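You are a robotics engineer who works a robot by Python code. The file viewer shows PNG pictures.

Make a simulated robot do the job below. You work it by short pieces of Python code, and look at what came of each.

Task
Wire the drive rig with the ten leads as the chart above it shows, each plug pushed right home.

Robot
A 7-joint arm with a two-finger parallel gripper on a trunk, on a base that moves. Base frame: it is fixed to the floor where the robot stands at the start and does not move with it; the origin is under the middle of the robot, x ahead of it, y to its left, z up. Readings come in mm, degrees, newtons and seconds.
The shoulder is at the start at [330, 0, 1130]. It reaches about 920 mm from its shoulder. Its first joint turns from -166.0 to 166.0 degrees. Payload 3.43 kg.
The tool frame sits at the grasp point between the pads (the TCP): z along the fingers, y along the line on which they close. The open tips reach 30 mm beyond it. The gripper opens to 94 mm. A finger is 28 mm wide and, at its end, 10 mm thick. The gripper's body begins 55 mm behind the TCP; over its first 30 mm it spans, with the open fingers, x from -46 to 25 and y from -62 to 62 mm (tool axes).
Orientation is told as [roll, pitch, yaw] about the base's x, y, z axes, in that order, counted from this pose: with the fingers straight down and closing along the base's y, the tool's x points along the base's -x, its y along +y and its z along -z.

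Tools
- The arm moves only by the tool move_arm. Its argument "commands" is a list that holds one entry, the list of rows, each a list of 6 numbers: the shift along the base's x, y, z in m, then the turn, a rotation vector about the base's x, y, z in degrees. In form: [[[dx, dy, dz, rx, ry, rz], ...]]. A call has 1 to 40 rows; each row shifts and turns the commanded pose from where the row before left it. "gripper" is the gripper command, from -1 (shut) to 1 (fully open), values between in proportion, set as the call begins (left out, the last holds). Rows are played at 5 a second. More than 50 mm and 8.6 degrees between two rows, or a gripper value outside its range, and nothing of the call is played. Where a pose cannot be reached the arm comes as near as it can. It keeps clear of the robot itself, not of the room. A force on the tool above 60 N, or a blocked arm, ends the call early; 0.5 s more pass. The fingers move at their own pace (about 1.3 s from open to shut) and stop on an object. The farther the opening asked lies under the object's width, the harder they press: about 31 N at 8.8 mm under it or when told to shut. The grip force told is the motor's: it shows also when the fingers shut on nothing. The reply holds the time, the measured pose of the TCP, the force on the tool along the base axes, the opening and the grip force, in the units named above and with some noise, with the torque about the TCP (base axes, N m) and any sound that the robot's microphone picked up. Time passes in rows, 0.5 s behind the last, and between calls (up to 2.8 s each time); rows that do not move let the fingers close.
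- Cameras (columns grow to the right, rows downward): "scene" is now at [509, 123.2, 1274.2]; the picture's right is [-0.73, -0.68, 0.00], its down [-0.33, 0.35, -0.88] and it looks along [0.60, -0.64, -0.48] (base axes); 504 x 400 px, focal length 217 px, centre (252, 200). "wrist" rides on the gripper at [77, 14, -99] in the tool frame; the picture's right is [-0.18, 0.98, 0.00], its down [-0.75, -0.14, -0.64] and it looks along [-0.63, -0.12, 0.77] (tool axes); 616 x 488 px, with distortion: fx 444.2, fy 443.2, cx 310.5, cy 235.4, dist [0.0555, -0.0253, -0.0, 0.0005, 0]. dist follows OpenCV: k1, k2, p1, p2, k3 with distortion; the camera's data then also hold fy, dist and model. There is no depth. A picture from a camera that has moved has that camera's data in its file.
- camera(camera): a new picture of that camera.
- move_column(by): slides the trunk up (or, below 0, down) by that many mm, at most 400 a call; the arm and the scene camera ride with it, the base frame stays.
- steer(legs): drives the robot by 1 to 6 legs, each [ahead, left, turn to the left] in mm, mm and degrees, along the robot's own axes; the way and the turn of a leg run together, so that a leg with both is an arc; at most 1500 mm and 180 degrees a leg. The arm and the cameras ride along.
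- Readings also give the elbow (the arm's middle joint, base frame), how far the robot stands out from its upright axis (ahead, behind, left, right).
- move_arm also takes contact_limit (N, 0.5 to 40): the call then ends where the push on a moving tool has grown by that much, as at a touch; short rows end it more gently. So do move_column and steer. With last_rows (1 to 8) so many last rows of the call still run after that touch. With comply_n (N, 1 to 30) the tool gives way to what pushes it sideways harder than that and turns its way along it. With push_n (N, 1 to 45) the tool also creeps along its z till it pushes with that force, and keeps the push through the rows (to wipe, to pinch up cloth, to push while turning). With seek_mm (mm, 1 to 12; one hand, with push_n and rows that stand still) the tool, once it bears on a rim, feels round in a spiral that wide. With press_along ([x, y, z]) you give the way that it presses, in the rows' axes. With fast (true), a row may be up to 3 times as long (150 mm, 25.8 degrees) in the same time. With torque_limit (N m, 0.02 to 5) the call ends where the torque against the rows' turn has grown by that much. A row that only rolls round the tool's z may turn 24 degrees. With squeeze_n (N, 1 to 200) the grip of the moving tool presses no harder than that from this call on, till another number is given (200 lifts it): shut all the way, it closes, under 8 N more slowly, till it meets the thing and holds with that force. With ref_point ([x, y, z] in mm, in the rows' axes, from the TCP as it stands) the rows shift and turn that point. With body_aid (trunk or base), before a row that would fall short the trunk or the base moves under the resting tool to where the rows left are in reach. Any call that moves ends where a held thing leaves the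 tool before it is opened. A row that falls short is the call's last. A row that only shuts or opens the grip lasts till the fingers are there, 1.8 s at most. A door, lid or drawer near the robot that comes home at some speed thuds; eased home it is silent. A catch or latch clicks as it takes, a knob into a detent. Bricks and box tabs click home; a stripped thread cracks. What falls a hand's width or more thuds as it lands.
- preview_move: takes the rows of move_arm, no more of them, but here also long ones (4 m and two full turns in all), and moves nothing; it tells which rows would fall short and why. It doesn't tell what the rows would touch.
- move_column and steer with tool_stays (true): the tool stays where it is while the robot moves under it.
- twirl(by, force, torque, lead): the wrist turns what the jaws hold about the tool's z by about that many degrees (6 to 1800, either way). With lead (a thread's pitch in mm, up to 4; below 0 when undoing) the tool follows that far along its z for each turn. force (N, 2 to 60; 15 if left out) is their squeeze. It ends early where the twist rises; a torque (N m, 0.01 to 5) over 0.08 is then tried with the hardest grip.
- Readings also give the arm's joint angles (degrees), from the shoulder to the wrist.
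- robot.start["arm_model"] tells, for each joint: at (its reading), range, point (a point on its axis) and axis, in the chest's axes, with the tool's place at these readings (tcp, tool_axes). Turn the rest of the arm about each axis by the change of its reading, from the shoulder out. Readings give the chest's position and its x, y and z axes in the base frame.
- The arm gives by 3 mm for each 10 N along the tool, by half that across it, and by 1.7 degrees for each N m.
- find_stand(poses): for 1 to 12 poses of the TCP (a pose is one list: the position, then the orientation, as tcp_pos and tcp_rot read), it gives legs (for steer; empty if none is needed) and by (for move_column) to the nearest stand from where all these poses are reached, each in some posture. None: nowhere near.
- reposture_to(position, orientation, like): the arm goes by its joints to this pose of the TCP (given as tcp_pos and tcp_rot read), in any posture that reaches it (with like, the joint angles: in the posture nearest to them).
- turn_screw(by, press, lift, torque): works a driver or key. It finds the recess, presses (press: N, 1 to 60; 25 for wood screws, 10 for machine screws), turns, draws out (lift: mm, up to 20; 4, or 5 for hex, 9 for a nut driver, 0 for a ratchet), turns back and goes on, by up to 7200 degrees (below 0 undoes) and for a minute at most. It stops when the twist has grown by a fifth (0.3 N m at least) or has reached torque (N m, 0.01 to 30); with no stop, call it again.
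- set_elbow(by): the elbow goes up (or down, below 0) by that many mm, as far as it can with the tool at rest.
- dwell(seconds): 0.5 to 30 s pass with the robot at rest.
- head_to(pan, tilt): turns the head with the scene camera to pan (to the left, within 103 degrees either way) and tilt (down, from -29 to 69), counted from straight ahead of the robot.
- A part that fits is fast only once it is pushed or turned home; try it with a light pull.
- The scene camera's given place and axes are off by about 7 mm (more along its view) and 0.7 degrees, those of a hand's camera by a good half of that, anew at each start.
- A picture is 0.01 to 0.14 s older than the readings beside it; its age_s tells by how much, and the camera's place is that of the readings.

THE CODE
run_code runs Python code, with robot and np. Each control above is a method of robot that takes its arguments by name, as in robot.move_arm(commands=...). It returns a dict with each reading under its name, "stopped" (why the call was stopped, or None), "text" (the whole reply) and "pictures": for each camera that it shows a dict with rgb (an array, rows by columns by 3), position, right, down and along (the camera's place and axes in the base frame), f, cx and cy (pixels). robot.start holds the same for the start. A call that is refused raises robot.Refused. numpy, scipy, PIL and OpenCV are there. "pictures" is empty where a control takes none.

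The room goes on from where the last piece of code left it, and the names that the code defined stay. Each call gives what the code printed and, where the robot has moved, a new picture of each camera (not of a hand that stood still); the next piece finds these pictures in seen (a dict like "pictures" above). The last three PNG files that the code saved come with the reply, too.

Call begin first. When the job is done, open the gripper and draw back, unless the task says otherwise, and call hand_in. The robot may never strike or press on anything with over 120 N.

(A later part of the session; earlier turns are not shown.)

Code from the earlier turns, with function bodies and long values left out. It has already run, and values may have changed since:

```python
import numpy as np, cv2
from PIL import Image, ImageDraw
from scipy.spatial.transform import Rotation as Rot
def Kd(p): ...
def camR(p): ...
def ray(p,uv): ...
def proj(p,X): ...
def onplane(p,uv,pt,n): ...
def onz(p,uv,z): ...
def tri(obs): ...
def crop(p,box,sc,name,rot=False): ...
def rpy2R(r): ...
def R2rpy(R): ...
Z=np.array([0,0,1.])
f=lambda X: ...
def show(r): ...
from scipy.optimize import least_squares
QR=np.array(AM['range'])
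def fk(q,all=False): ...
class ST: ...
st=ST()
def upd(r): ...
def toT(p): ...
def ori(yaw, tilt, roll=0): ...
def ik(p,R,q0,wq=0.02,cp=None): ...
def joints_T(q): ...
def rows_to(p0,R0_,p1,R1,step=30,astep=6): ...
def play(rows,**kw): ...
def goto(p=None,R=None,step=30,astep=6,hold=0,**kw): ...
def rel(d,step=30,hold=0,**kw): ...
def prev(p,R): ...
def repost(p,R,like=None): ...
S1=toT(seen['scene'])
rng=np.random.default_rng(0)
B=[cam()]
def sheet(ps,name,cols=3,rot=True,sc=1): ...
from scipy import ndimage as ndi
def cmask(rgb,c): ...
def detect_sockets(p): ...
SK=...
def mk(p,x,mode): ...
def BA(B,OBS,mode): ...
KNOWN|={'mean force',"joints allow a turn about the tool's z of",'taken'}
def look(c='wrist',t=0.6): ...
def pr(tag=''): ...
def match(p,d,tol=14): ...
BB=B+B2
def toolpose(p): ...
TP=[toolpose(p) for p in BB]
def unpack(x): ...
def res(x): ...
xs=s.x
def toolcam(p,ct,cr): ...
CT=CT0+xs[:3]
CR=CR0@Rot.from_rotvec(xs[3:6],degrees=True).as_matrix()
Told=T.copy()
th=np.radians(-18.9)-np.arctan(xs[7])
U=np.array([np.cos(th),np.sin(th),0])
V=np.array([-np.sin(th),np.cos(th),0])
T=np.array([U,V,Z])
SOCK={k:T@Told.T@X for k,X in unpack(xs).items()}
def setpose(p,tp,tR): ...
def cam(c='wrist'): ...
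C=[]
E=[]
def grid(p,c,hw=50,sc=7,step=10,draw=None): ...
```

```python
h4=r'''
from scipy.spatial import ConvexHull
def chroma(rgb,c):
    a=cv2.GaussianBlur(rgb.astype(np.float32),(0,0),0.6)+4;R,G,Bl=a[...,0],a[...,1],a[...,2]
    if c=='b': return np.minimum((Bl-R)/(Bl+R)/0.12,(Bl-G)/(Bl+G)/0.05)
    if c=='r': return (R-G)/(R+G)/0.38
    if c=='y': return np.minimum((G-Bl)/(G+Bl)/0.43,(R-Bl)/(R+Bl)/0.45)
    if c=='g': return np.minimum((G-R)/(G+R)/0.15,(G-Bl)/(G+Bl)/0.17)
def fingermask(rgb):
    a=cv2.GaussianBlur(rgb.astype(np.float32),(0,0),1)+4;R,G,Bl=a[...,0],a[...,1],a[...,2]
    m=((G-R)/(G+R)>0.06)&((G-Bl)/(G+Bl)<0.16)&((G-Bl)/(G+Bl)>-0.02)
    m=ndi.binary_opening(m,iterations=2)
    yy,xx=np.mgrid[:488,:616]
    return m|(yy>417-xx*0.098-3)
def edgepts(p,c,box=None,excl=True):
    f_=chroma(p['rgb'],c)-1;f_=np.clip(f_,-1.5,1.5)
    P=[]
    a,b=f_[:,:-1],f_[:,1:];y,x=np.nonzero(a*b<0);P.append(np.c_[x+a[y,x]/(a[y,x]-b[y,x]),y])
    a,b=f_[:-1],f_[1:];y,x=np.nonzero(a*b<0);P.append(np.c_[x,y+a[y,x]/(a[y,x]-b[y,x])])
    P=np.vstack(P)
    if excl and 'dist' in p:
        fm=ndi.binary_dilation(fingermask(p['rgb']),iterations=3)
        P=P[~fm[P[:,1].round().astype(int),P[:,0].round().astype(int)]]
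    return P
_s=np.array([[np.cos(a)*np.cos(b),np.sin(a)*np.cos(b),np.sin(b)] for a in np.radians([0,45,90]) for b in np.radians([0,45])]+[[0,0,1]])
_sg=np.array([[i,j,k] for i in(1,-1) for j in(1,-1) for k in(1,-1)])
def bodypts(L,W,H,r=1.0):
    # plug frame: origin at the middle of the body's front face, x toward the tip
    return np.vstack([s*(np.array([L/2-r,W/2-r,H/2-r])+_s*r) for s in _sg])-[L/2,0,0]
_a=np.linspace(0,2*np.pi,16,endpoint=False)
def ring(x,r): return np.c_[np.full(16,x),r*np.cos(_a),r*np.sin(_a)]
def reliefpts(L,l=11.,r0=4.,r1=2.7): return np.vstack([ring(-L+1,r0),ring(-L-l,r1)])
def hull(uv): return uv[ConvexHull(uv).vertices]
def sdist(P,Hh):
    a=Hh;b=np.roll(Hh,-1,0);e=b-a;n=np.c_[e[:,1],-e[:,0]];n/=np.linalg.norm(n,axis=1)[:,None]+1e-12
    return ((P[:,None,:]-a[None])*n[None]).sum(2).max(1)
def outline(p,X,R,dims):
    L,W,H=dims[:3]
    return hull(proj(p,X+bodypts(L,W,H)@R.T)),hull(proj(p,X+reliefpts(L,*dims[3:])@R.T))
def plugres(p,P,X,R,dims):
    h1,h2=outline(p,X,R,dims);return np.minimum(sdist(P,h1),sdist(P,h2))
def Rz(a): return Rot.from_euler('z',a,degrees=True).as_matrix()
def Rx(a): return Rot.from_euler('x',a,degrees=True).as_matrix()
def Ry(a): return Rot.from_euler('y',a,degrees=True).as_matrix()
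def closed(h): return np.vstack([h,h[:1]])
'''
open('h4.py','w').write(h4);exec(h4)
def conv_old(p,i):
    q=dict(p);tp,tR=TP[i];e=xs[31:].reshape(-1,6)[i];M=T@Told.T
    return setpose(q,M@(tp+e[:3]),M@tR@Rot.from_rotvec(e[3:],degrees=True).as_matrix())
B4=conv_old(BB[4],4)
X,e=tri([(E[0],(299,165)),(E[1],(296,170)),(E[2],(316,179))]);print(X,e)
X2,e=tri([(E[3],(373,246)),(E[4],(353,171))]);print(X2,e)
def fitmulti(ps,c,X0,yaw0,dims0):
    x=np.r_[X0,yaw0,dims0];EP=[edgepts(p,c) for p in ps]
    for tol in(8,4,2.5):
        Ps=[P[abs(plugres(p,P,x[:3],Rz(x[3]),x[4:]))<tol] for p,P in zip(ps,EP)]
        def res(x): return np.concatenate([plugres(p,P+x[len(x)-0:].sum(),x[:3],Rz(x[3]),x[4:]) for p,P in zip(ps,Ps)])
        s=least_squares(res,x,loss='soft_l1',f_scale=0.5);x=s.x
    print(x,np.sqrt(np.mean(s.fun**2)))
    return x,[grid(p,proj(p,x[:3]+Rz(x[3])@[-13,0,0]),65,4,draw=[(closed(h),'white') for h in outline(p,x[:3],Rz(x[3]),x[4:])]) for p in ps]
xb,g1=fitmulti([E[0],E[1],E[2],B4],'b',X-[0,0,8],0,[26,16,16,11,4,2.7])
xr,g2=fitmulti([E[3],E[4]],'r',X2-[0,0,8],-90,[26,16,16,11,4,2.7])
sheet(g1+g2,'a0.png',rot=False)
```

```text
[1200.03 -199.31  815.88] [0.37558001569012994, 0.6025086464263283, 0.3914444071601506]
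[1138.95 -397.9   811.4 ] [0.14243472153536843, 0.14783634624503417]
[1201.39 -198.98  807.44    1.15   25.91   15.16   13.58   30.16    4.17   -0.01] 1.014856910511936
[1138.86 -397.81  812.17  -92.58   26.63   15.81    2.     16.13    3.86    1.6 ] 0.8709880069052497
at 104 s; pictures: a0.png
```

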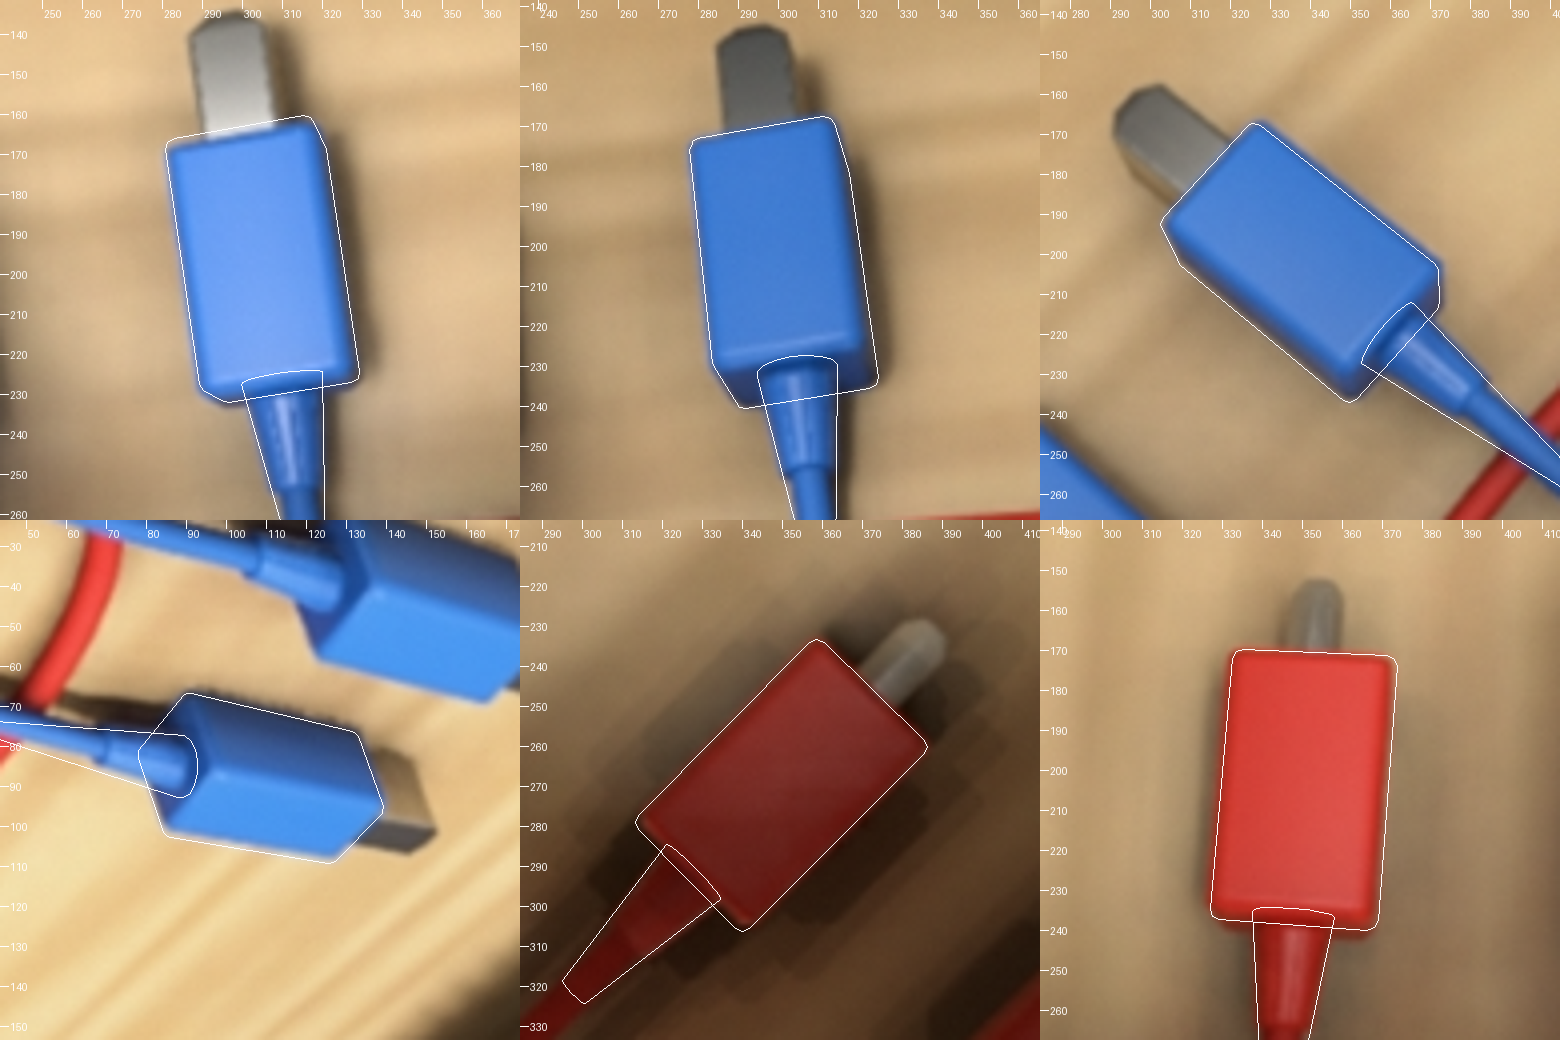

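```python
goto([1080,-330,950],ori(-30,45));pr()
def reT(p):
    q=dict(p);M=T@Told.T
    for k in('position','right','down','along'): q[k]=M@p[k]
    return q
S1n=reT(S1)
px={'B1a':((158,289),(173,280)),'B1b':((165,304),(181,294)),'R1a':((113,368),(93,379)),'R1b':((113,394),(95,404)),'B2a':((220,279),(205,284)),'B2b':((226,295),(209,301)),
'Ga':((248.6,342),(249.5,364)),'Gb':((271.7,340),(273.5,362)),'Y1a':((293,344),(305,368)),'Y1b':((311,333),(324,355)),'Y3a':((394,312),(415,314.5)),'Y3b':((386,292),(405,295)),
'Y2a':((381,268),(394,263)),'Y2b':((368,255),(380,250)),'R2a':((333,249),(347,252)),'R2b':((332,236.5),(346,240)),'R3a':((345,216),(357,214)),'R3b':((338,207),(349,206)),'B3a':((269,213),(266,203)),'B3b':((282,211),(278,201))}
PL={}
for k,(a,b) in px.items():
    A_,B_=onz(S1n,[a,b],807);d=B_-A_;PL[k]=(A_+d*0.35,np.degrees(np.arctan2(d[1],d[0])));print(k,PL[k][0].round(0),round(PL[k][1]))
h5=r'''
GP=np.array([[x,y,z] for x in(-46,25) for y in(-62,62) for z in(-55,-85)]+[[x,y,z] for x in(65,105) for y in(-12,42) for z in(-85,-125)]+[[x,y,z] for x in(-50,50) for y in(-45,45) for z in(-110,-170)],float)
def envd(P,rad=0):
    P=np.atleast_2d(P)
    def box(lo,hi):
        d=np.maximum(np.array(lo)-P,P-np.array(hi));return np.linalg.norm(np.maximum(d,0),axis=1)+np.minimum(d.max(1),0)
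    return np.min([box([760,-510,0],[1400,380,800]),box([1310,-2000,0],[1500,2000,2500]),box([1248,-425,850],[1400,110,1125]),box([1240,-1100,960],[1400,-470,1060]),box([-500,380,0],[950,1200,760]),box([-500,430,0],[950,1200,1300])],axis=0)-rad
def clear(q,cp=None):
    cp=st.cp if cp is None else cp
    a,b,pts,ax=fk(q,True);pts=pts@st.cR.T+cp;a=st.cR@a+cp;b=st.cR@b
    t=np.linspace(0,1,6)[:,None]
    d1=envd(pts[3]+t*(pts[5]-pts[3]),62).min();d2=envd(pts[1]+t*(pts[3]-pts[1]),75).min();d3=envd(a+GP@b.T).min()
    return min(d1,d2),d3
def margin(q): return np.minimum(q-QR[:,0],QR[:,1]-q)
def jac(q):
    a,b,pts,ax=fk(q,True)
    return a,b,np.vstack([np.cross(ax,a-pts).T*np.pi/180,ax.T*3])
def ikf(p,R,q0,cp=None,it=60,center=0.0):
    cp=st.cp if cp is None else cp
    pc=st.cR.T@(np.array(p,float)-cp);Rc=st.cR.T@R;q=np.array(q0,float)
    for i in range(it):
        a,b,J=jac(q);e=np.r_[pc-a,np.degrees(Rot.from_matrix(Rc@b.T).as_rotvec())*3]
        if np.linalg.norm(e)<0.05 and (center==0 or i>25): break
        m=margin(q);w=np.clip(m/25,0.02,1);Jw=J*w
        Ji=w[:,None]*Jw.T@np.linalg.inv(Jw@Jw.T+0.02*np.eye(6))
        dq=Ji@e
        if center and i<25:
            g=np.sign(QR.mean(1)-q)*np.clip(45-m,0,45)*center
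            dq+=g-Ji@J@g
        n=abs(dq).max()
        q=np.clip(q+dq*min(1,15/(n+1e-9)),QR[:,0]+.2,QR[:,1]-.2)
    return q,np.linalg.norm(e)
def sols(p,R,cp=None,n=25):
    out=[]
    for i in range(n):
        q0=rng.uniform(QR[:,0],QR[:,1])*.8;q0[1]=rng.uniform(60,115);q0[3]=rng.uniform(70,130);s_=rng.choice([-1,1]);q0[0]=s_*rng.uniform(0,80);q0[2]=-s_*rng.uniform(70,140)
        q,e=ikf(p,R,q0,cp,center=0.2)
        if e<0.5 and clear(q,cp)[0]>25 and not any(abs(q-o).max()<20 for o in out): out.append(q)
    return sorted(out,key=lambda q:-margin(q).min())
'''
open('h5.py','w').write(h5);exec(h5)
print(st.cp)
for k in ['B1a','R1a','B2a','Ga','Y1a','Y3a','Y2a','R2a','R3a']:
    X,yaw=PL[k]
    for dz in(0,200):
        S=sols(X+[0,0,25],ori(yaw,40),st.cp+[0,0,dz])
        print(k,dz,[(q.round(0).astype(int).tolist(),int(margin(q).min())) for q in S[:3]])
```

```text
p [1078.3 -330.4  950.7] F [0.  0.5 0.3] M [-0.03  0.01 -0.01] w 94.1 gf 0.1 q [  68.   86. -102.  124.   34.  -83.  -86.] el [ 708. -494. 1100.] t 106.4 
B1a [1013.  136.  807.] -66
B1b [975. 119. 807.] -67
R1a [878. 219. 807.] 105
R1b [843. 210. 807.] 103
B2a [997.  25. 807.] 96
B2b [957.  19. 807.] 96
Ga [851. -17. 807.] 169
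Gb [843. -58. 807.] 167
Y1a [826. -98. 807.] -171
Y1b [ 834. -138.  807.] -170
Y3a [ 835. -326.  807.] -111
Y3b [ 874. -339.  807.] -114
Y2a [ 933. -370.  807.] -84
Y2b [ 973. -364.  807.] -82
R2a [1003. -286.  807.] -120
R2b [1040. -305.  807.] -124
R3a [1107. -387.  807.] -92
R3b [1147. -388.  807.] -97
B3a [1192. -161.  807.] -6
B3b [1191. -202.  807.] -5
[ 531.13 -165.85 1128.6 ]
B1a 0 [([-80, 76, 90, 77, 55, 72, 79], 42), ([-76, 88, 106, 74, 35, 64, 90], 36), ([-78, 59, 67, 79, 77, 89, 71], 26)]
B1a 200 [([-61, 58, 80, 36, 65, 77, 105], 33), ([-57, 64, 101, 28, 41, 74, 113], 25), ([-54, 48, 36, 37, 105, 91, 103], 24)]
R1a 0 [([23, 62, -94, 95, -85, 48, -45], 52), ([19, 82, -115, 96, -58, 25, -56], 32), ([16, 90, -125, 100, -33, 15, -75], 21)]
R1a 200 [([21, 39, -92, 69, -88, 47, -75], 55), ([21, 24, -77, 93, 61, -64, 127], 44), ([19, 51, -109, 70, -67, 33, -79], 37)]
B2a 0 [([46, 66, -97, 89, -69, 55, -67], 50), ([43, 87, -108, 111, 119, -33, 129], 36), ([48, 65, -93, 112, 96, -56, 140], 32)]
B2a 200 [([41, 44, -93, 62, -77, 58, -92], 54), ([36, 29, -63, 62, -102, 74, -92], 41), ([38, 64, -114, 86, 115, -35, 109], 33)]
Ga 0 [([34, 81, -102, 109, 128, -87, 82], 28), ([33, 81, -113, 90, -53, 88, -119], 27), ([-52, 100, 122, 110, 59, 96, 145], 18)]
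Ga 200 [([27, 64, -113, 86, 113, -82, 67], 32), ([28, 58, -113, 62, -71, 89, -134], 25), ([-48, 72, 127, 87, 80, 95, 149], 19)]
Y1a 0 [([36, 90, -110, 115, 128, -91, 64], 23), ([35, 88, -120, 95, -57, 94, -135], 20), ([-56, 91, 123, 95, -122, -95, -39], 20)]
Y1a 200 [([31, 68, -122, 93, 108, -88, 54], 25), ([-52, 69, 123, 93, 73, 90, 129], 23), ([31, 64, -122, 69, -76, 93, -147], 21)]
Y3a 0 [([-58, 70, 111, 113, -111, -54, -109], 33), ([-39, 107, 125, 130, 25, 18, 89], 17), ([-56, 84, 112, 135, 74, 39, 49], 11)]
Y3a 200 [([105, -27, -77, 88, -77, -82, -86], 32), ([-65, 43, 115, 87, -95, -63, -87], 31), ([-59, 57, 123, 112, 88, 47, 67], 23)]
Y2a 0 [([-54, 54, 93, 107, -85, -56, -140], 32), ([-45, 85, 120, 109, -117, -20, -129], 27), ([52, 100, -123, 109, -120, 97, 147], 17)]
Y2a 200 [([-53, 46, 113, 82, -97, -37, -108], 34), ([72, 4, -61, 103, 136, 88, 69], 26), ([77, 11, -88, 87, -38, -93, -84], 22)]
R2a 0 [([-40, 85, 103, 93, 44, 65, 85], 38), ([-42, 70, 98, 73, -124, -78, -83], 36), ([-44, 66, 84, 95, 66, 81, 73], 33)]
R2a 200 [([-32, 63, 105, 66, 56, 67, 101], 42), ([-31, 55, 102, 43, -123, -76, -59], 38), ([-35, 52, 87, 68, 76, 79, 95], 36)]
R3a 0 [([-31, 68, 85, 87, 77, 56, 48], 55), ([-25, 56, 68, 62, -97, -70, -109], 44), ([-29, 69, 93, 63, -121, -56, -104], 42)]
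R3a 200 [([-18, 55, 84, 54, 72, 53, 78], 52), ([-14, 66, 106, 49, 40, 45, 90], 41), ([14, 38, -7, 50, 134, 84, 87], 29)]
at 106 s; pictures: scene, wrist
```

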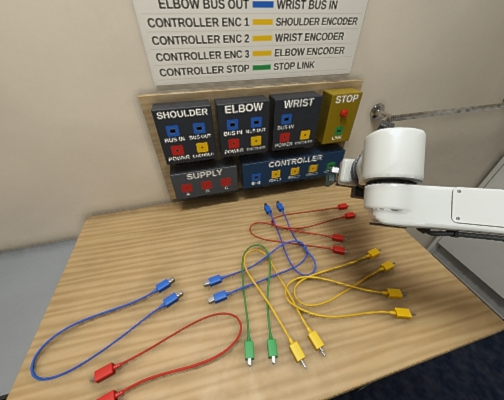

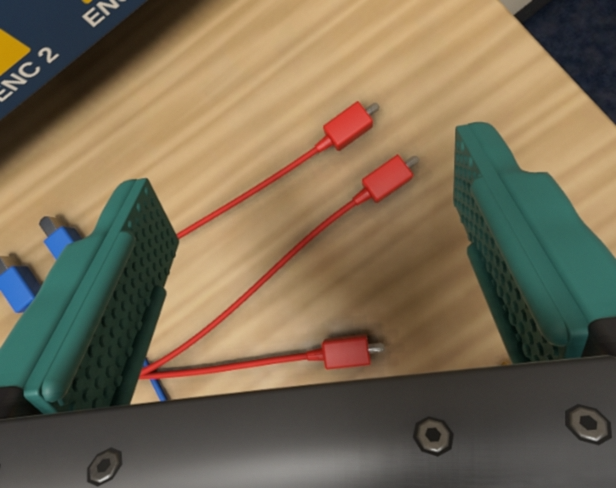

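```python
def jpath(q0,q1,n=15):
    out=[]
    for t in np.linspace(0,1,n):
        q=q0+t*(q1-q0);a,b=fk(q);out.append(np.r_[st.cR@a+st.cp,clear(q)])
    return np.array(out)
def grip(w,**kw): return play([[0]*6],gripper=float(np.clip(w/47-1,-1,1)),**kw)
upd(robot.move_column(by=100));pr()
X,yaw=PL['R1a'];P=X+[0,0,120];R=ori(yaw,40)
S=sols(P,R);print([q.round(0) for q in S])
q,e=ikf(P,R,[23,62,-94,95,-85,48,-45],center=.2);print(q,e);print(jpath(st.q,q,8).round(0))
repost(P,R,q);pr()
grip(34);p=look();pr()
```

```text
p [1078.2 -330.  1048.2] F [-0.3 -0.2 -1.4] M [-0.   -0.02 -0.01] w 94.1 gf 0.1 q [  68.   87. -102.  124.   35.  -82.  -86.] el [ 705. -492. 1202.] t 108.0 
[array([ 23.,  60., -92.,  94., -88.,  50., -45.]), array([  19.,   82., -115.,   96.,  -57.,   25.,  -57.]), array([ 17.,  32., -67., 117.,  63., -82., 151.]), array([-71.,  97., 119.,  96., -56., -94.,  44.]), array([   6.,  105., -127.,  115.,  134.,   -1.,  135.]), array([ -14.,   22.,  -15.,   97., -126.,   97.,  -59.]), array([-11.,  20., -29., 116.,  54., -97., 142.]), array([  14.,   94., -131.,  105.,   -8.,    9.,  -98.]), array([ -75.,   94.,  127.,  116.,  128.,  100., -154.]), array([  13.,   97., -133.,  112.,   27.,    4., -130.]), array([  -1.,  110., -135.,  100., -147.,  -15.,   63.])]
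[ 22.89  62.06 -94.21  94.36 -85.4   47.88 -44.97] 2.0611996898515675e-13
[[1079. -331. 1049.  241.  157.]
 [1145. -226. 1094.  228.  132.]
 [1162. -111. 1139.  221.  120.]
 [1132.    3. 1164.  218.  125.]
 [1070.  101. 1153.  221.  154.]
 [ 996.  173. 1103.  217.  200.]
 [ 927.  213. 1022.  196.  199.]
 [ 879.  219.  927.  176.  127.]]
 p [878.2 220.2 926.7] F [ 0.2  0.1 -0.5] M [0.01 0.   0.01] w 94.1 gf 0.1 q [ 23.  63. -95.  94. -85.  46. -45.] el [ 849. -255. 1058.] t 111.8 
 p [878.1 220.6 926.8] F [-0.  -1.1 -0.4] M [-0.01 -0.03  0.  ] w 33.5 gf 0.1 q [ 23.  63. -95.  94. -84.  47. -45.] el [ 847. -255. 1058.] t 113.8
at 114 s; pictures: scene, wrist
```

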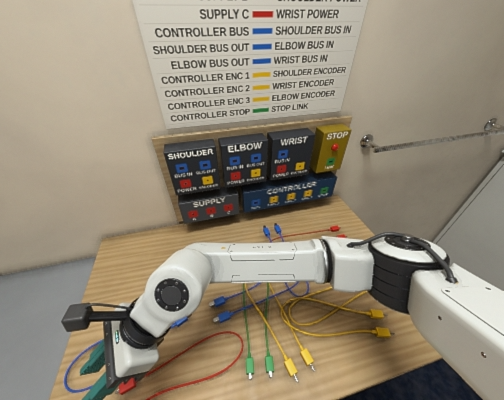

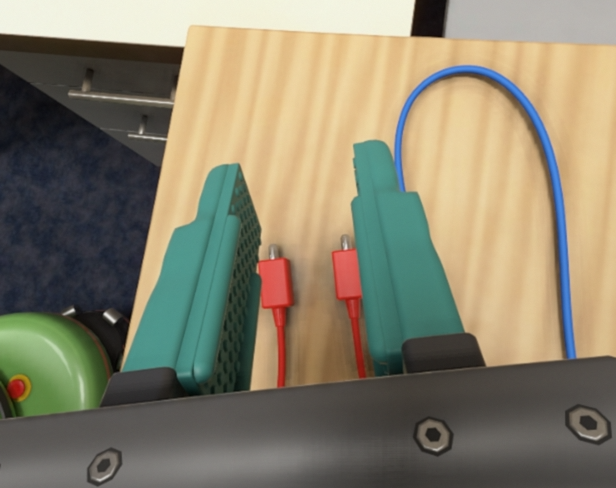

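```python
h6=r'''
ZT=800.5
DIM={'r':[26,15.6,11,11,3.9,2.7],'b':[25.5,14.5,13.6,11,3.9,2.7],'y':[26,15.6,11,11,3.9,2.7],'g':[26,14.5,13.6,11,3.9,2.7]}
BIAS={'r':0.3,'b':0.6,'y':0.2,'g':0.3}
def fitgen(p,c,posefn,x0,prior=None,tols=(10,5,2.5,1.8),dims=None):
    dims=DIM[c] if dims is None else dims
    P0=edgepts(p,c);x=np.array(x0,float)
    for tol in tols:
        X,R=posefn(x)
        P=P0[abs(plugres(p,P0,X,R,dims)-BIAS[c])<tol]
        # leave out the cable behind the sleeve
        a,b=proj(p,np.array([X,X+R@[-dims[0]-dims[3]+1.5,0,0]]));e=b-a
        P=P[(P-a)@e/(e@e)<1]
        def res(x):
            X,R=posefn(x);r=plugres(p,P,X,R,dims)-BIAS[c]
            return r if prior is None else np.r_[r,prior(x)]
        s=least_squares(res,x,loss='soft_l1',f_scale=max(0.5,tol/5),diff_step=None,x_scale=1.0);x=s.x
    X,R=posefn(x)
    return x,X,R,float(np.sqrt(np.mean(s.fun[:len(P)]**2))),len(P)
def overlay(p,X,R,c,hw=70,sc=4,extra=[],dims=None):
    dims=DIM[c] if dims is None else dims
    return grid(p,proj(p,X+R@[-10,0,0]),hw,sc,draw=[(closed(h),'white') for h in outline(p,X,R,dims)]+extra)
def findplugs(p,c,zc=None):
    zc=ZT+DIM[c][2]/2 if zc is None else zc
    m=chroma(p['rgb'],c)>1
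    if 'dist' in p: m&=~fingermask(p['rgb'])
    d=(p['position'][2]-zc);k=p['f']/d
    dt=ndi.distance_transform_edt(m);core=dt>3.9*k
    lab,n=ndi.label(core);out=[]
    for i in range(1,n+1):
        yy,xx=np.nonzero(lab==i)
        if len(yy)<10*k*k: continue
        Q=onz(p,np.c_[xx,yy].astype(float),zc+2);cen=Q.mean(0);w,v=np.linalg.eigh(np.cov((Q-cen)[:,:2].T));ax=np.r_[v[:,1],0]
        sc=[]
        for sgn in(1,-1):
            uv=proj(p,np.array([cen-sgn*ax*t for t in(18,20,22,24,26)])).round().astype(int)
            ok=(uv[:,0]>=0)&(uv[:,0]<m.shape[1])&(uv[:,1]>=0)&(uv[:,1]<m.shape[0])
            sc.append(m[uv[ok,1],uv[ok,0]].sum())
        ax=ax if sc[0]>=sc[1] else -ax
        cen[2]=zc
        out.append((cen+ax*13,np.degrees(np.arctan2(ax[1],ax[0])),sc))
    return out
def fittable(p,c,X0,yaw0,dims=None):
    dims=DIM[c] if dims is None else dims
    fn=lambda x:(np.array([x[0],x[1],ZT+dims[2]/2]),Rz(x[2]))
    x,X,R,e,n=fitgen(p,c,fn,[X0[0],X0[1],yaw0],dims=dims)
    return X,x[2],e,n
def near(p,c,X0):
    L=findplugs(p,c);L.sort(key=lambda t:np.linalg.norm(t[0][:2]-np.array(X0)[:2]));return L[0]
def graspose(X,yaw,tilt=38,back=None,lift=1.0):
    t=np.radians(tilt);R=ori(yaw,tilt)
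    back=27*np.sin(t)+3 if back is None else back
    corner=np.array([X[0],X[1],ZT+lift])-Rz(yaw)@[back,0,0]
    return corner-R@np.array([-13.5,0,ZTIP]),R
ZTIP=29.5
def settle(p,R,tol=0.4,n=3):
    for i in range(n):
        if np.linalg.norm(st.p-p)<tol: break
        goto(p,R,hold=1)
'''
open('h6.py','w').write(h6);exec(h6)
grip(60);p=look()
L=findplugs(p,'r');print(L)
X,yaw,sc=near(p,'r',PL['R1a'][0]);X,yaw,e,n=fittable(p,'r',X,yaw);print(X,yaw,e,n)
P,R=graspose(X,yaw);goto(P+[0,0,35],R);p=look();pr()
X,yaw,e,n=fittable(p,'r',X,yaw);print(X,yaw,e,n)
sheet([overlay(p,X,Rz(yaw),'r')],'a0.png',1,False,1.5)
```

```text
[(array([843.02, 224.68, 806.  ]), np.float64(105.5986542957719), [np.int64(5), np.int64(0)])]
[842.53 225.12 806.  ] 105.88651691767622 0.8863451766023477 194
 p [850.  190.5 867. ] F [ 0.3 -0.1 -0.1] M [ 0.   -0.01  0.02] w 59.9 gf 0.0 q [  31.   55. -101.   96.  -87.   45.  -53.] el [ 805. -284. 1011.] t 117.1 
[841.58 224.64 806.  ] 105.10875193297416 0.6536894646523966 242
at 117 s; pictures: scene, wrist, a0.png
```

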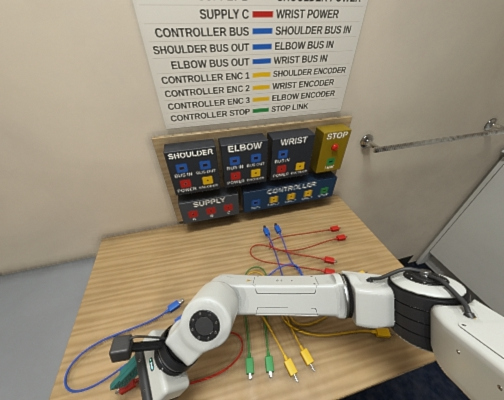

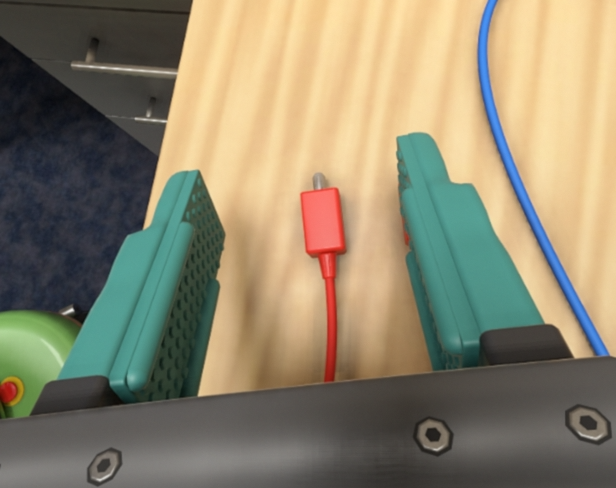

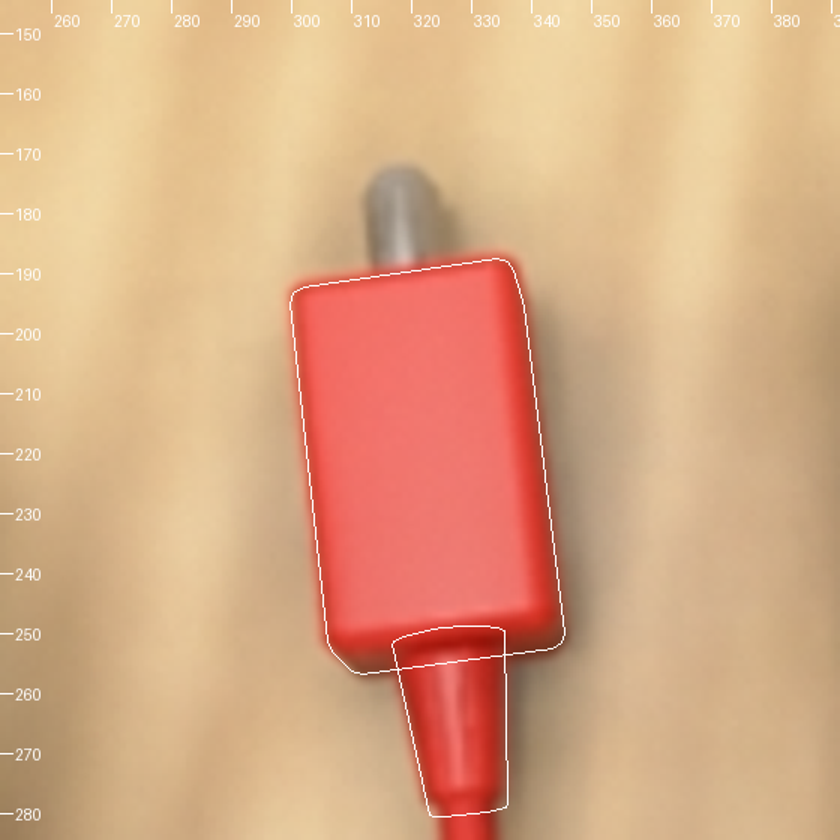

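```python
for c in DIM: DIM[c][3:]=[10,3.8,2.5]
X,yaw=np.array([878,233,806.]),106
P,R=graspose(X,yaw);goto(P+[0,0,35],R);p=look();pr()
X,yaw,sc=near(p,'r',X);X,yaw,e,n=fittable(p,'r',X,yaw);print(X,yaw,e,n)
P,R=graspose(X,yaw);goto(P+[0,0,20],R,gripper=30/47-1,hold=3);p=look();pr()
goto(P+[0,0,5],R,hold=1);pr()
rel([0,0,-9],step=0.75,contact_limit=3);pr();print(P)
p2=look();pr()
sheet([p,p2],'a0.png',2,False,1.5)
```

```text
p [888.1 199.4 866.4] F [-0.4 -1.  -0.4] M [-0.02  0.02  0.  ] w 59.9 gf 0.0 q [ 27.  55. -97.  88. -82.  47. -60.] el [ 818. -262. 1014.] t 118.4 
[841.26 225.23 806.  ] 106.16760192352098 0.7044803255228833 109
 p [851.7 191.6 848. ] F [ 0.2 -1.2  0.1] M [-0.01  0.02 -0.02] w 29.8 gf 0.0 q [  31.   53. -102.   93.  -86.   44.  -57.] el [ 801. -278. 1001.] t 120.1 
 p [850.7 191.8 833.4] F [-0.2  0.2 -0.2] M [-0.01  0.02 -0.01] w 29.8 gf 0.0 q [  31.   52. -103.   92.  -87.   44.  -59.] el [ 795. -276.  991.] t 120.9 
 p [850.5 193.8 830.1] F [0.6 0.6 1.9] M [0.   0.04 0.01] w 29.8 gf 0.1 q [  31.   51. -103.   91.  -86.   43.  -60.] el [ 793. -274.  989.] t 123.3 STOP:stopped in row 10: the force on the tool changed by as much as was asked; the commanded pose now lies on the row's line, as far along as the tool got stopped in row 10:the force on the tool changed by as much as was asked; the commanded pose now lies on the row's line, as far along as the tool got
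[850.88 192.03 830.3 ]
 p [850.3 193.2 830.1] F [0.9 2.  1.7] M [ 0.04  0.01 -0.03] w 29.7 gf 0.2 q [  31.   51. -103.   91.  -86.   43.  -60.] el [ 794. -274.  991.] t 123.9
at 124 s; pictures: scene, wrist, a0.png
```

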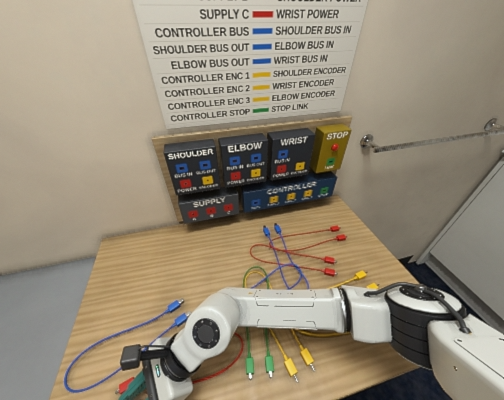

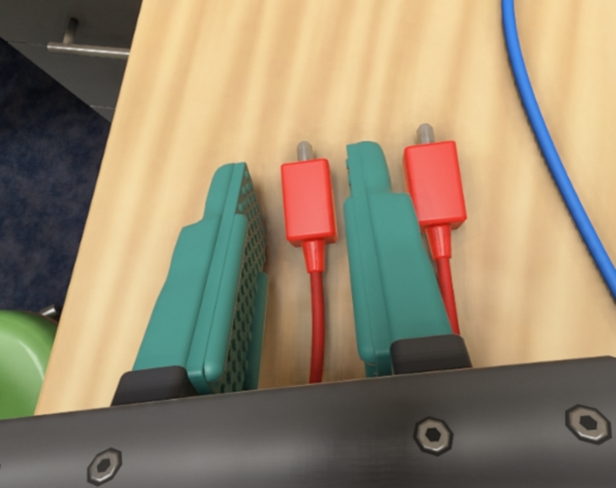

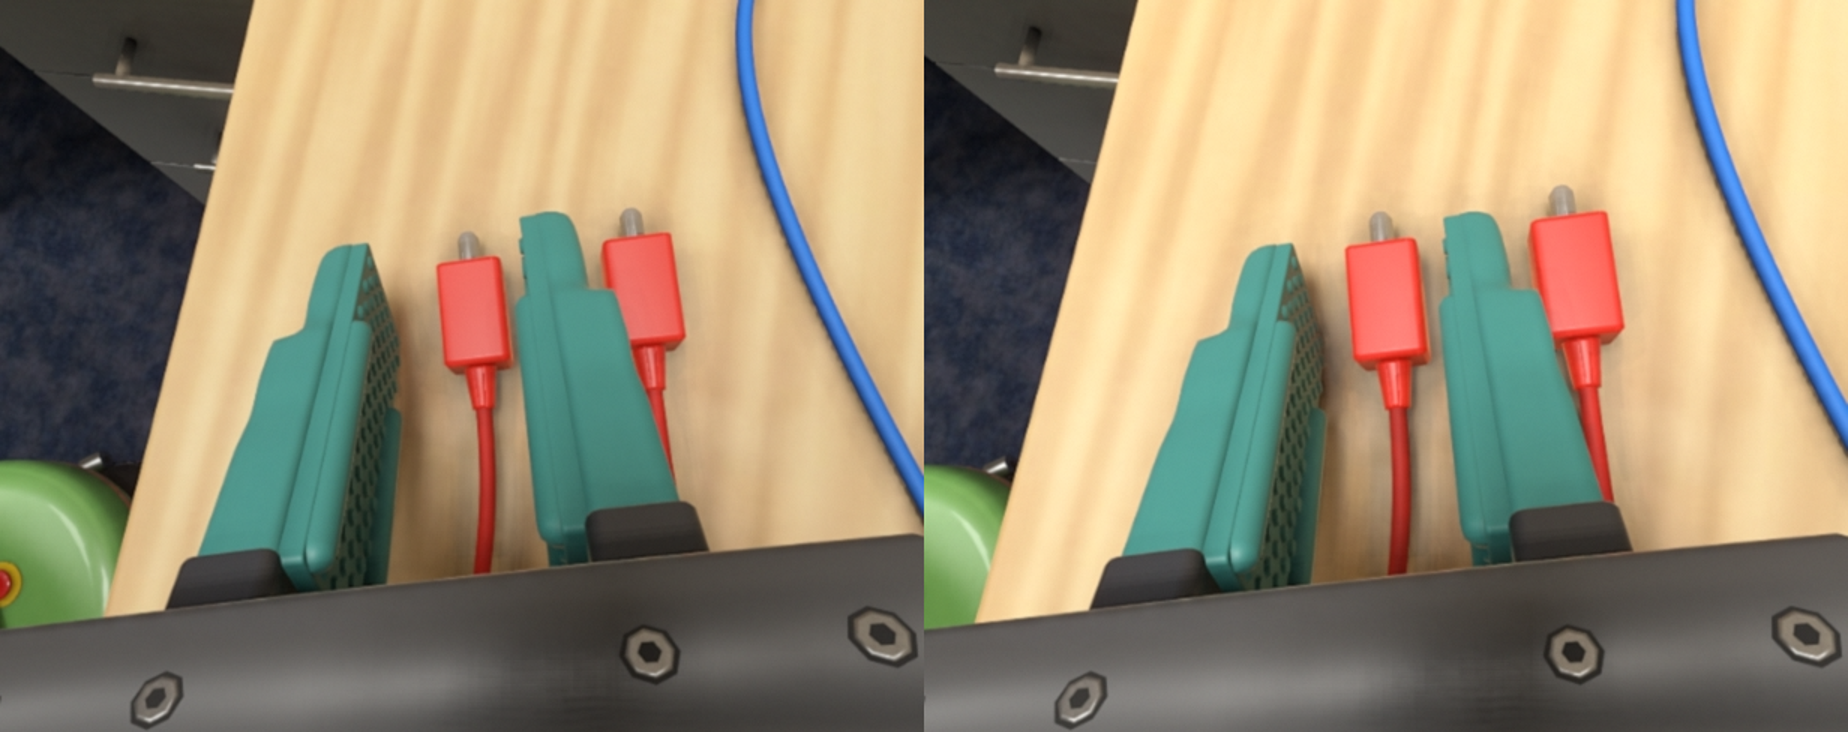

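```python
h4=h4.replace("(R-G)/(R+G)/0.38","(R-G)/(R+G)/0.31");exec(h4);BIAS['r']=0.6
KNOWNP=('stopped in row',)
def pr(tag=''):
    r=st.r
    print(tag,'p',st.p.round(1),'F',st.F.round(1),'M',st.M.round(2),'w',st.w,'gf',st.gf,'q',st.q.round(0),'el',(T@np.array(r['elbow'])).round(0),'t',r['time'],'STOP:'+str(r['stopped'])[:90] if r['stopped'] else '', *[f'{k}:{r[k]}' for k in r if k not in KNOWN and not k.startswith(KNOWNP)])
X,yaw,e,n=fittable(p2,'r',X,yaw);print(X,yaw,e,n)
rel([0,0,1.0],hold=1);pr()
grip(0);p=look();pr()
X1,yaw1,e,n=fittable(p,'r',X,yaw);print(X1,yaw1,e,n)
Xt=p['tR'].T@(X1-p['tp']);Rt=p['tR'].T@Rz(yaw1);print(Xt,Rt)
rel([0,0,40],step=10);p3=look();pr()
sheet([overlay(p,X1,Rz(yaw1),'r'),overlay(p3,p3['tp']+p3['tR']@Xt,p3['tR']@Rt,'r')],'a0.png',2,False,1.5)
```

```text
[841.99 225.53 806.  ] 104.92279286120201 0.482661535398003 305
 p [851.  193.3 830. ] F [-0.5 -0.2  0.8] M [0.01 0.   0.02] w 29.8 gf 0.1 q [  31.   51. -103.   91.  -86.   43.  -59.] el [ 796. -274.  990.] t 124.6 
 p [851.1 193.5 829.8] F [-0.4  0.2 -0.6] M [-0.03 -0.   -0.03] w 15.1 gf 31.1 q [  31.   51. -103.   91.  -86.   43.  -60.] el [ 796. -274.  990.] t 126.0 
[840.99 225.64 806.  ] 106.22837528152107 0.6895362281416607 186
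[ 1.58 -0.69 42.23] [[ 0.61  0.01  0.79]
 [-0.   -1.    0.01]
 [ 0.79 -0.01 -0.61]]
 p [850.5 192.9 871.5] F [ 0.3 -0.3 -1. ] M [-0.01  0.01  0.01] w 15.1 gf 30.6 q [  30.   55. -101.   96.  -87.   44.  -53.] el [ 812. -281. 1012.] t 127.9
at 128 s; pictures: scene, wrist, a0.png
```

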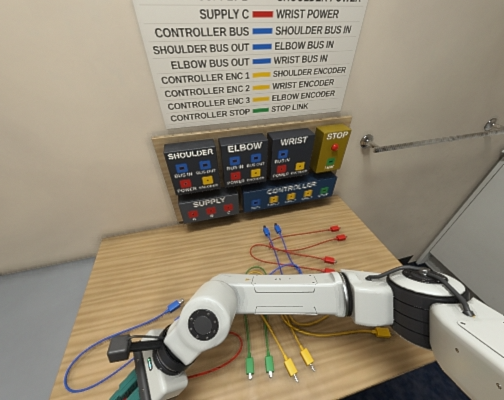

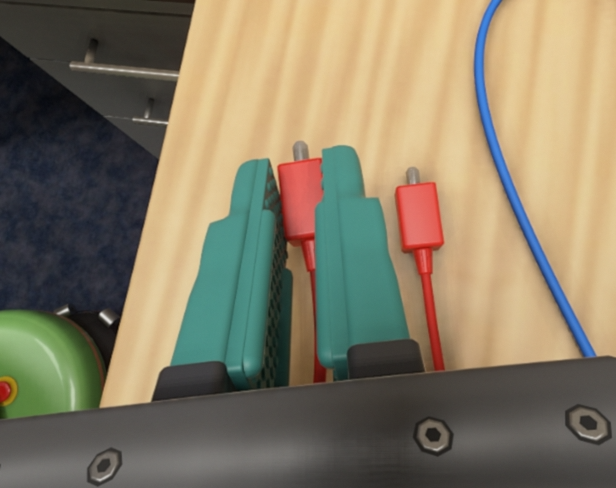

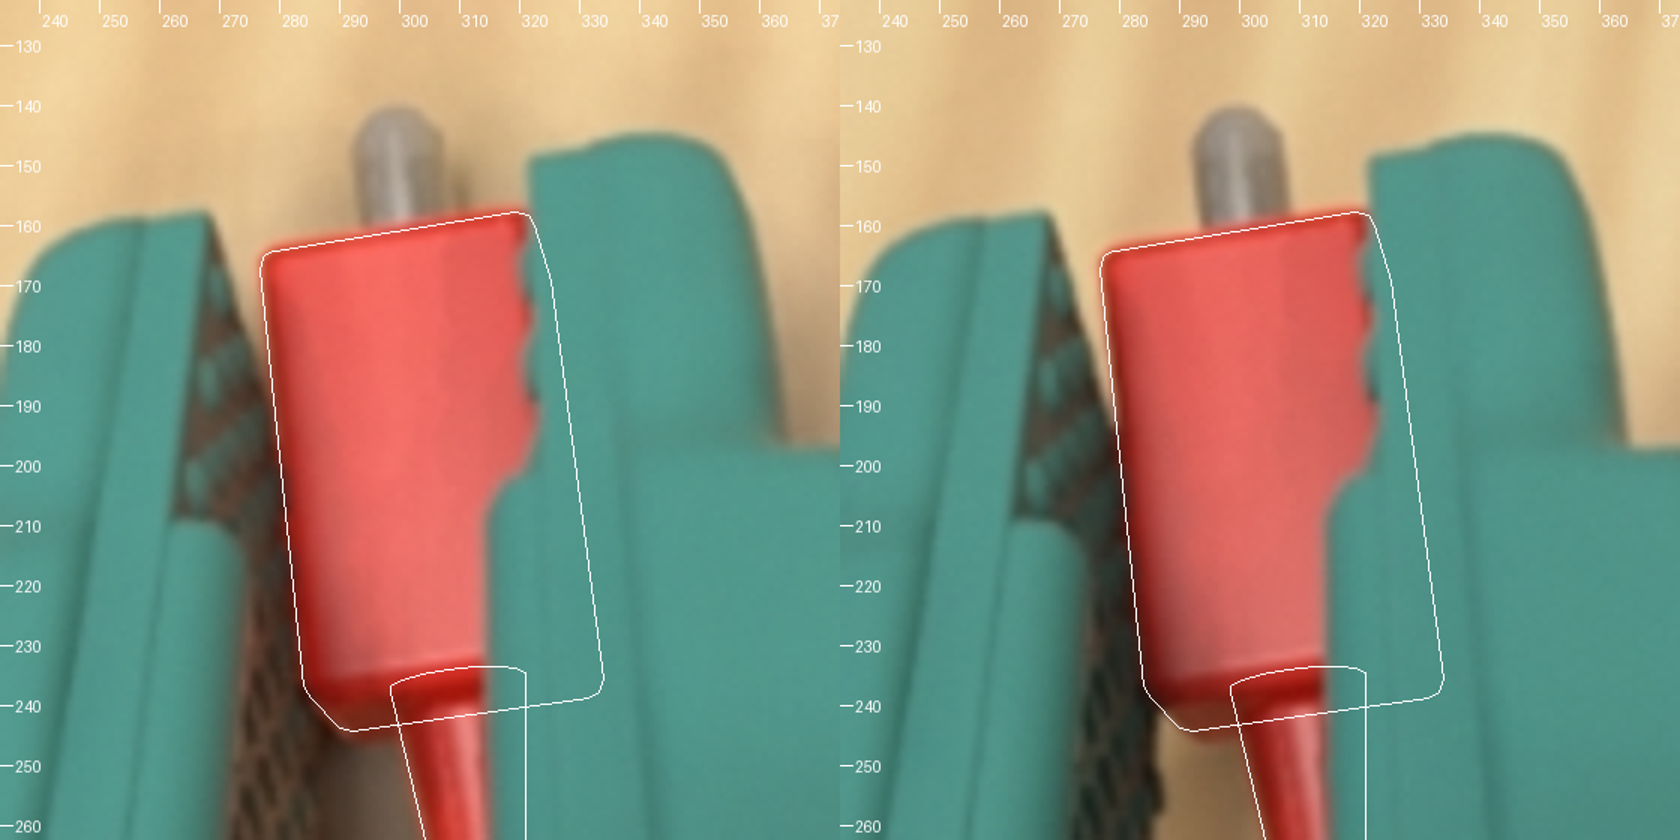

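```python
def tiplen(p,X,R,uv):
    s=least_squares(lambda t:proj(p,X+R[:,0]*t[0])-uv,[10.]);return s.x[0],s.fun
print(tiplen(p,X1,Rz(yaw1),np.array([299,141.])))
TIP={'r':9.5,'b':12.8,'y':14,'g':9}
class H: pass
H.X,H.R,H.c=Xt,Rt,'r'
def toolfor(Xw,Rw):
    R=Rw@H.R.T;return np.array(Xw,float)-R@H.X,R
def plugnow(): return st.p+st.R@H.X,st.R@H.R
def presock(k,gap,roll=0): return toolfor(SOCK[k]-[TIP[H.c]+gap,0,0],Rx(roll))
def best(P,R,q0=None,n=20,side=None,show=4):
    q0=st.q if q0 is None else q0
    S=sols(P,R,n=n)
    for qq in (q0,q0*[1,1,1,1,1,-1,1]):
        q,e=ikf(P,R,qq,center=.2)
        if e<.5 and clear(q)[0]>25: S.append(q)
    if side is not None: S=[q for q in S if np.sign(-q[2])==side]
    cost=lambda q:np.linalg.norm((q-q0)*[1.5,1.5,1,1,.6,.6,.6])+6*np.clip(28-margin(q),0,99).sum()+2*max(0,80-clear(q)[0])
    S.sort(key=cost)
    for q in S[:show]: print(q.round(0),round(cost(q)),np.round(clear(q)))
    return S
def ppath(q0,q1,n=9):
    for t in np.linspace(0,1,n):
        q=q0+t*(q1-q0);a,b=fk(q);a=st.cR@a+st.cp;b=st.cR@b
        X=a+b@H.X;R=b@H.R
        print(X.round(0),Rot.from_matrix(R).as_euler('ZYX',degrees=True).round(0),np.round(clear(q)))
P,R=presock('SA',60);P[2]+=15
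S=best(P,R);ppath(st.q,S[0])
```

```text
(np.float64(9.176520722945707), array([-0.62,  0.07]))
[  21.   54.  -91.   95.    4.  -80. -102.] 98 [138. 106.]
[  21.   71. -108.   97.   14.  -76.  -83.] 100 [192. 106.]
[  13.   92. -113.   87. -144.   64.   99.] 165 [192. 106.]
[-67.  87. 110.  84. -54. -23. 136.] 288 [191. 106.]
[840. 227. 845.] [106.  -0.   0.] [134.  67.]
[880. 271. 918.] [ 98. -15.  -3.] [137. 108.]
[938. 289. 982.] [ 86. -28.  -2.] [137. 150.]
[1007.  283. 1027.] [ 70. -36.   2.] [137. 180.]
[1077.  256. 1045.] [ 51. -38.   8.] [137. 175.]
[1138.  215. 1036.] [ 33. -34.  13.] [138. 141.]
[1179.  165. 1003.] [ 19. -25.  13.] [138. 123.]
[1193.  112.  955.] [  8. -13.   8.] [138. 116.]
[1179.   62.  904.] [ 0. -0.  0.] [138. 106.]
at 128 s; pictures: none, as the robot has not moved
```

```python
TIP['r']=9.3
repost(P,R,S[1]);pr()
p=look();pr()
sheet([overlay(p,p['tp']+p['tR']@H.X,p['tR']@H.R,'r')],'a0.png',1,False,1.5)
```

```text
p [1145.8   61.5  926.7] F [-0.4 -0.4 -0.5] M [-0.01 -0.01 -0.01] w 15.1 gf 31.3 q [  21.   72. -109.   98.   15.  -76.  -82.] el [ 872. -254. 1103.] t 133.7 
 p [1145.8   61.8  926.9] F [-0.  -0.4 -0.3] M [ 0.03  0.01 -0.03] w 15.1 gf 30.7 q [  21.   72. -109.   98.   15.  -76.  -82.] el [ 872. -254. 1103.] t 134.3
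at 134 s; pictures: scene, wrist, a0.png
```

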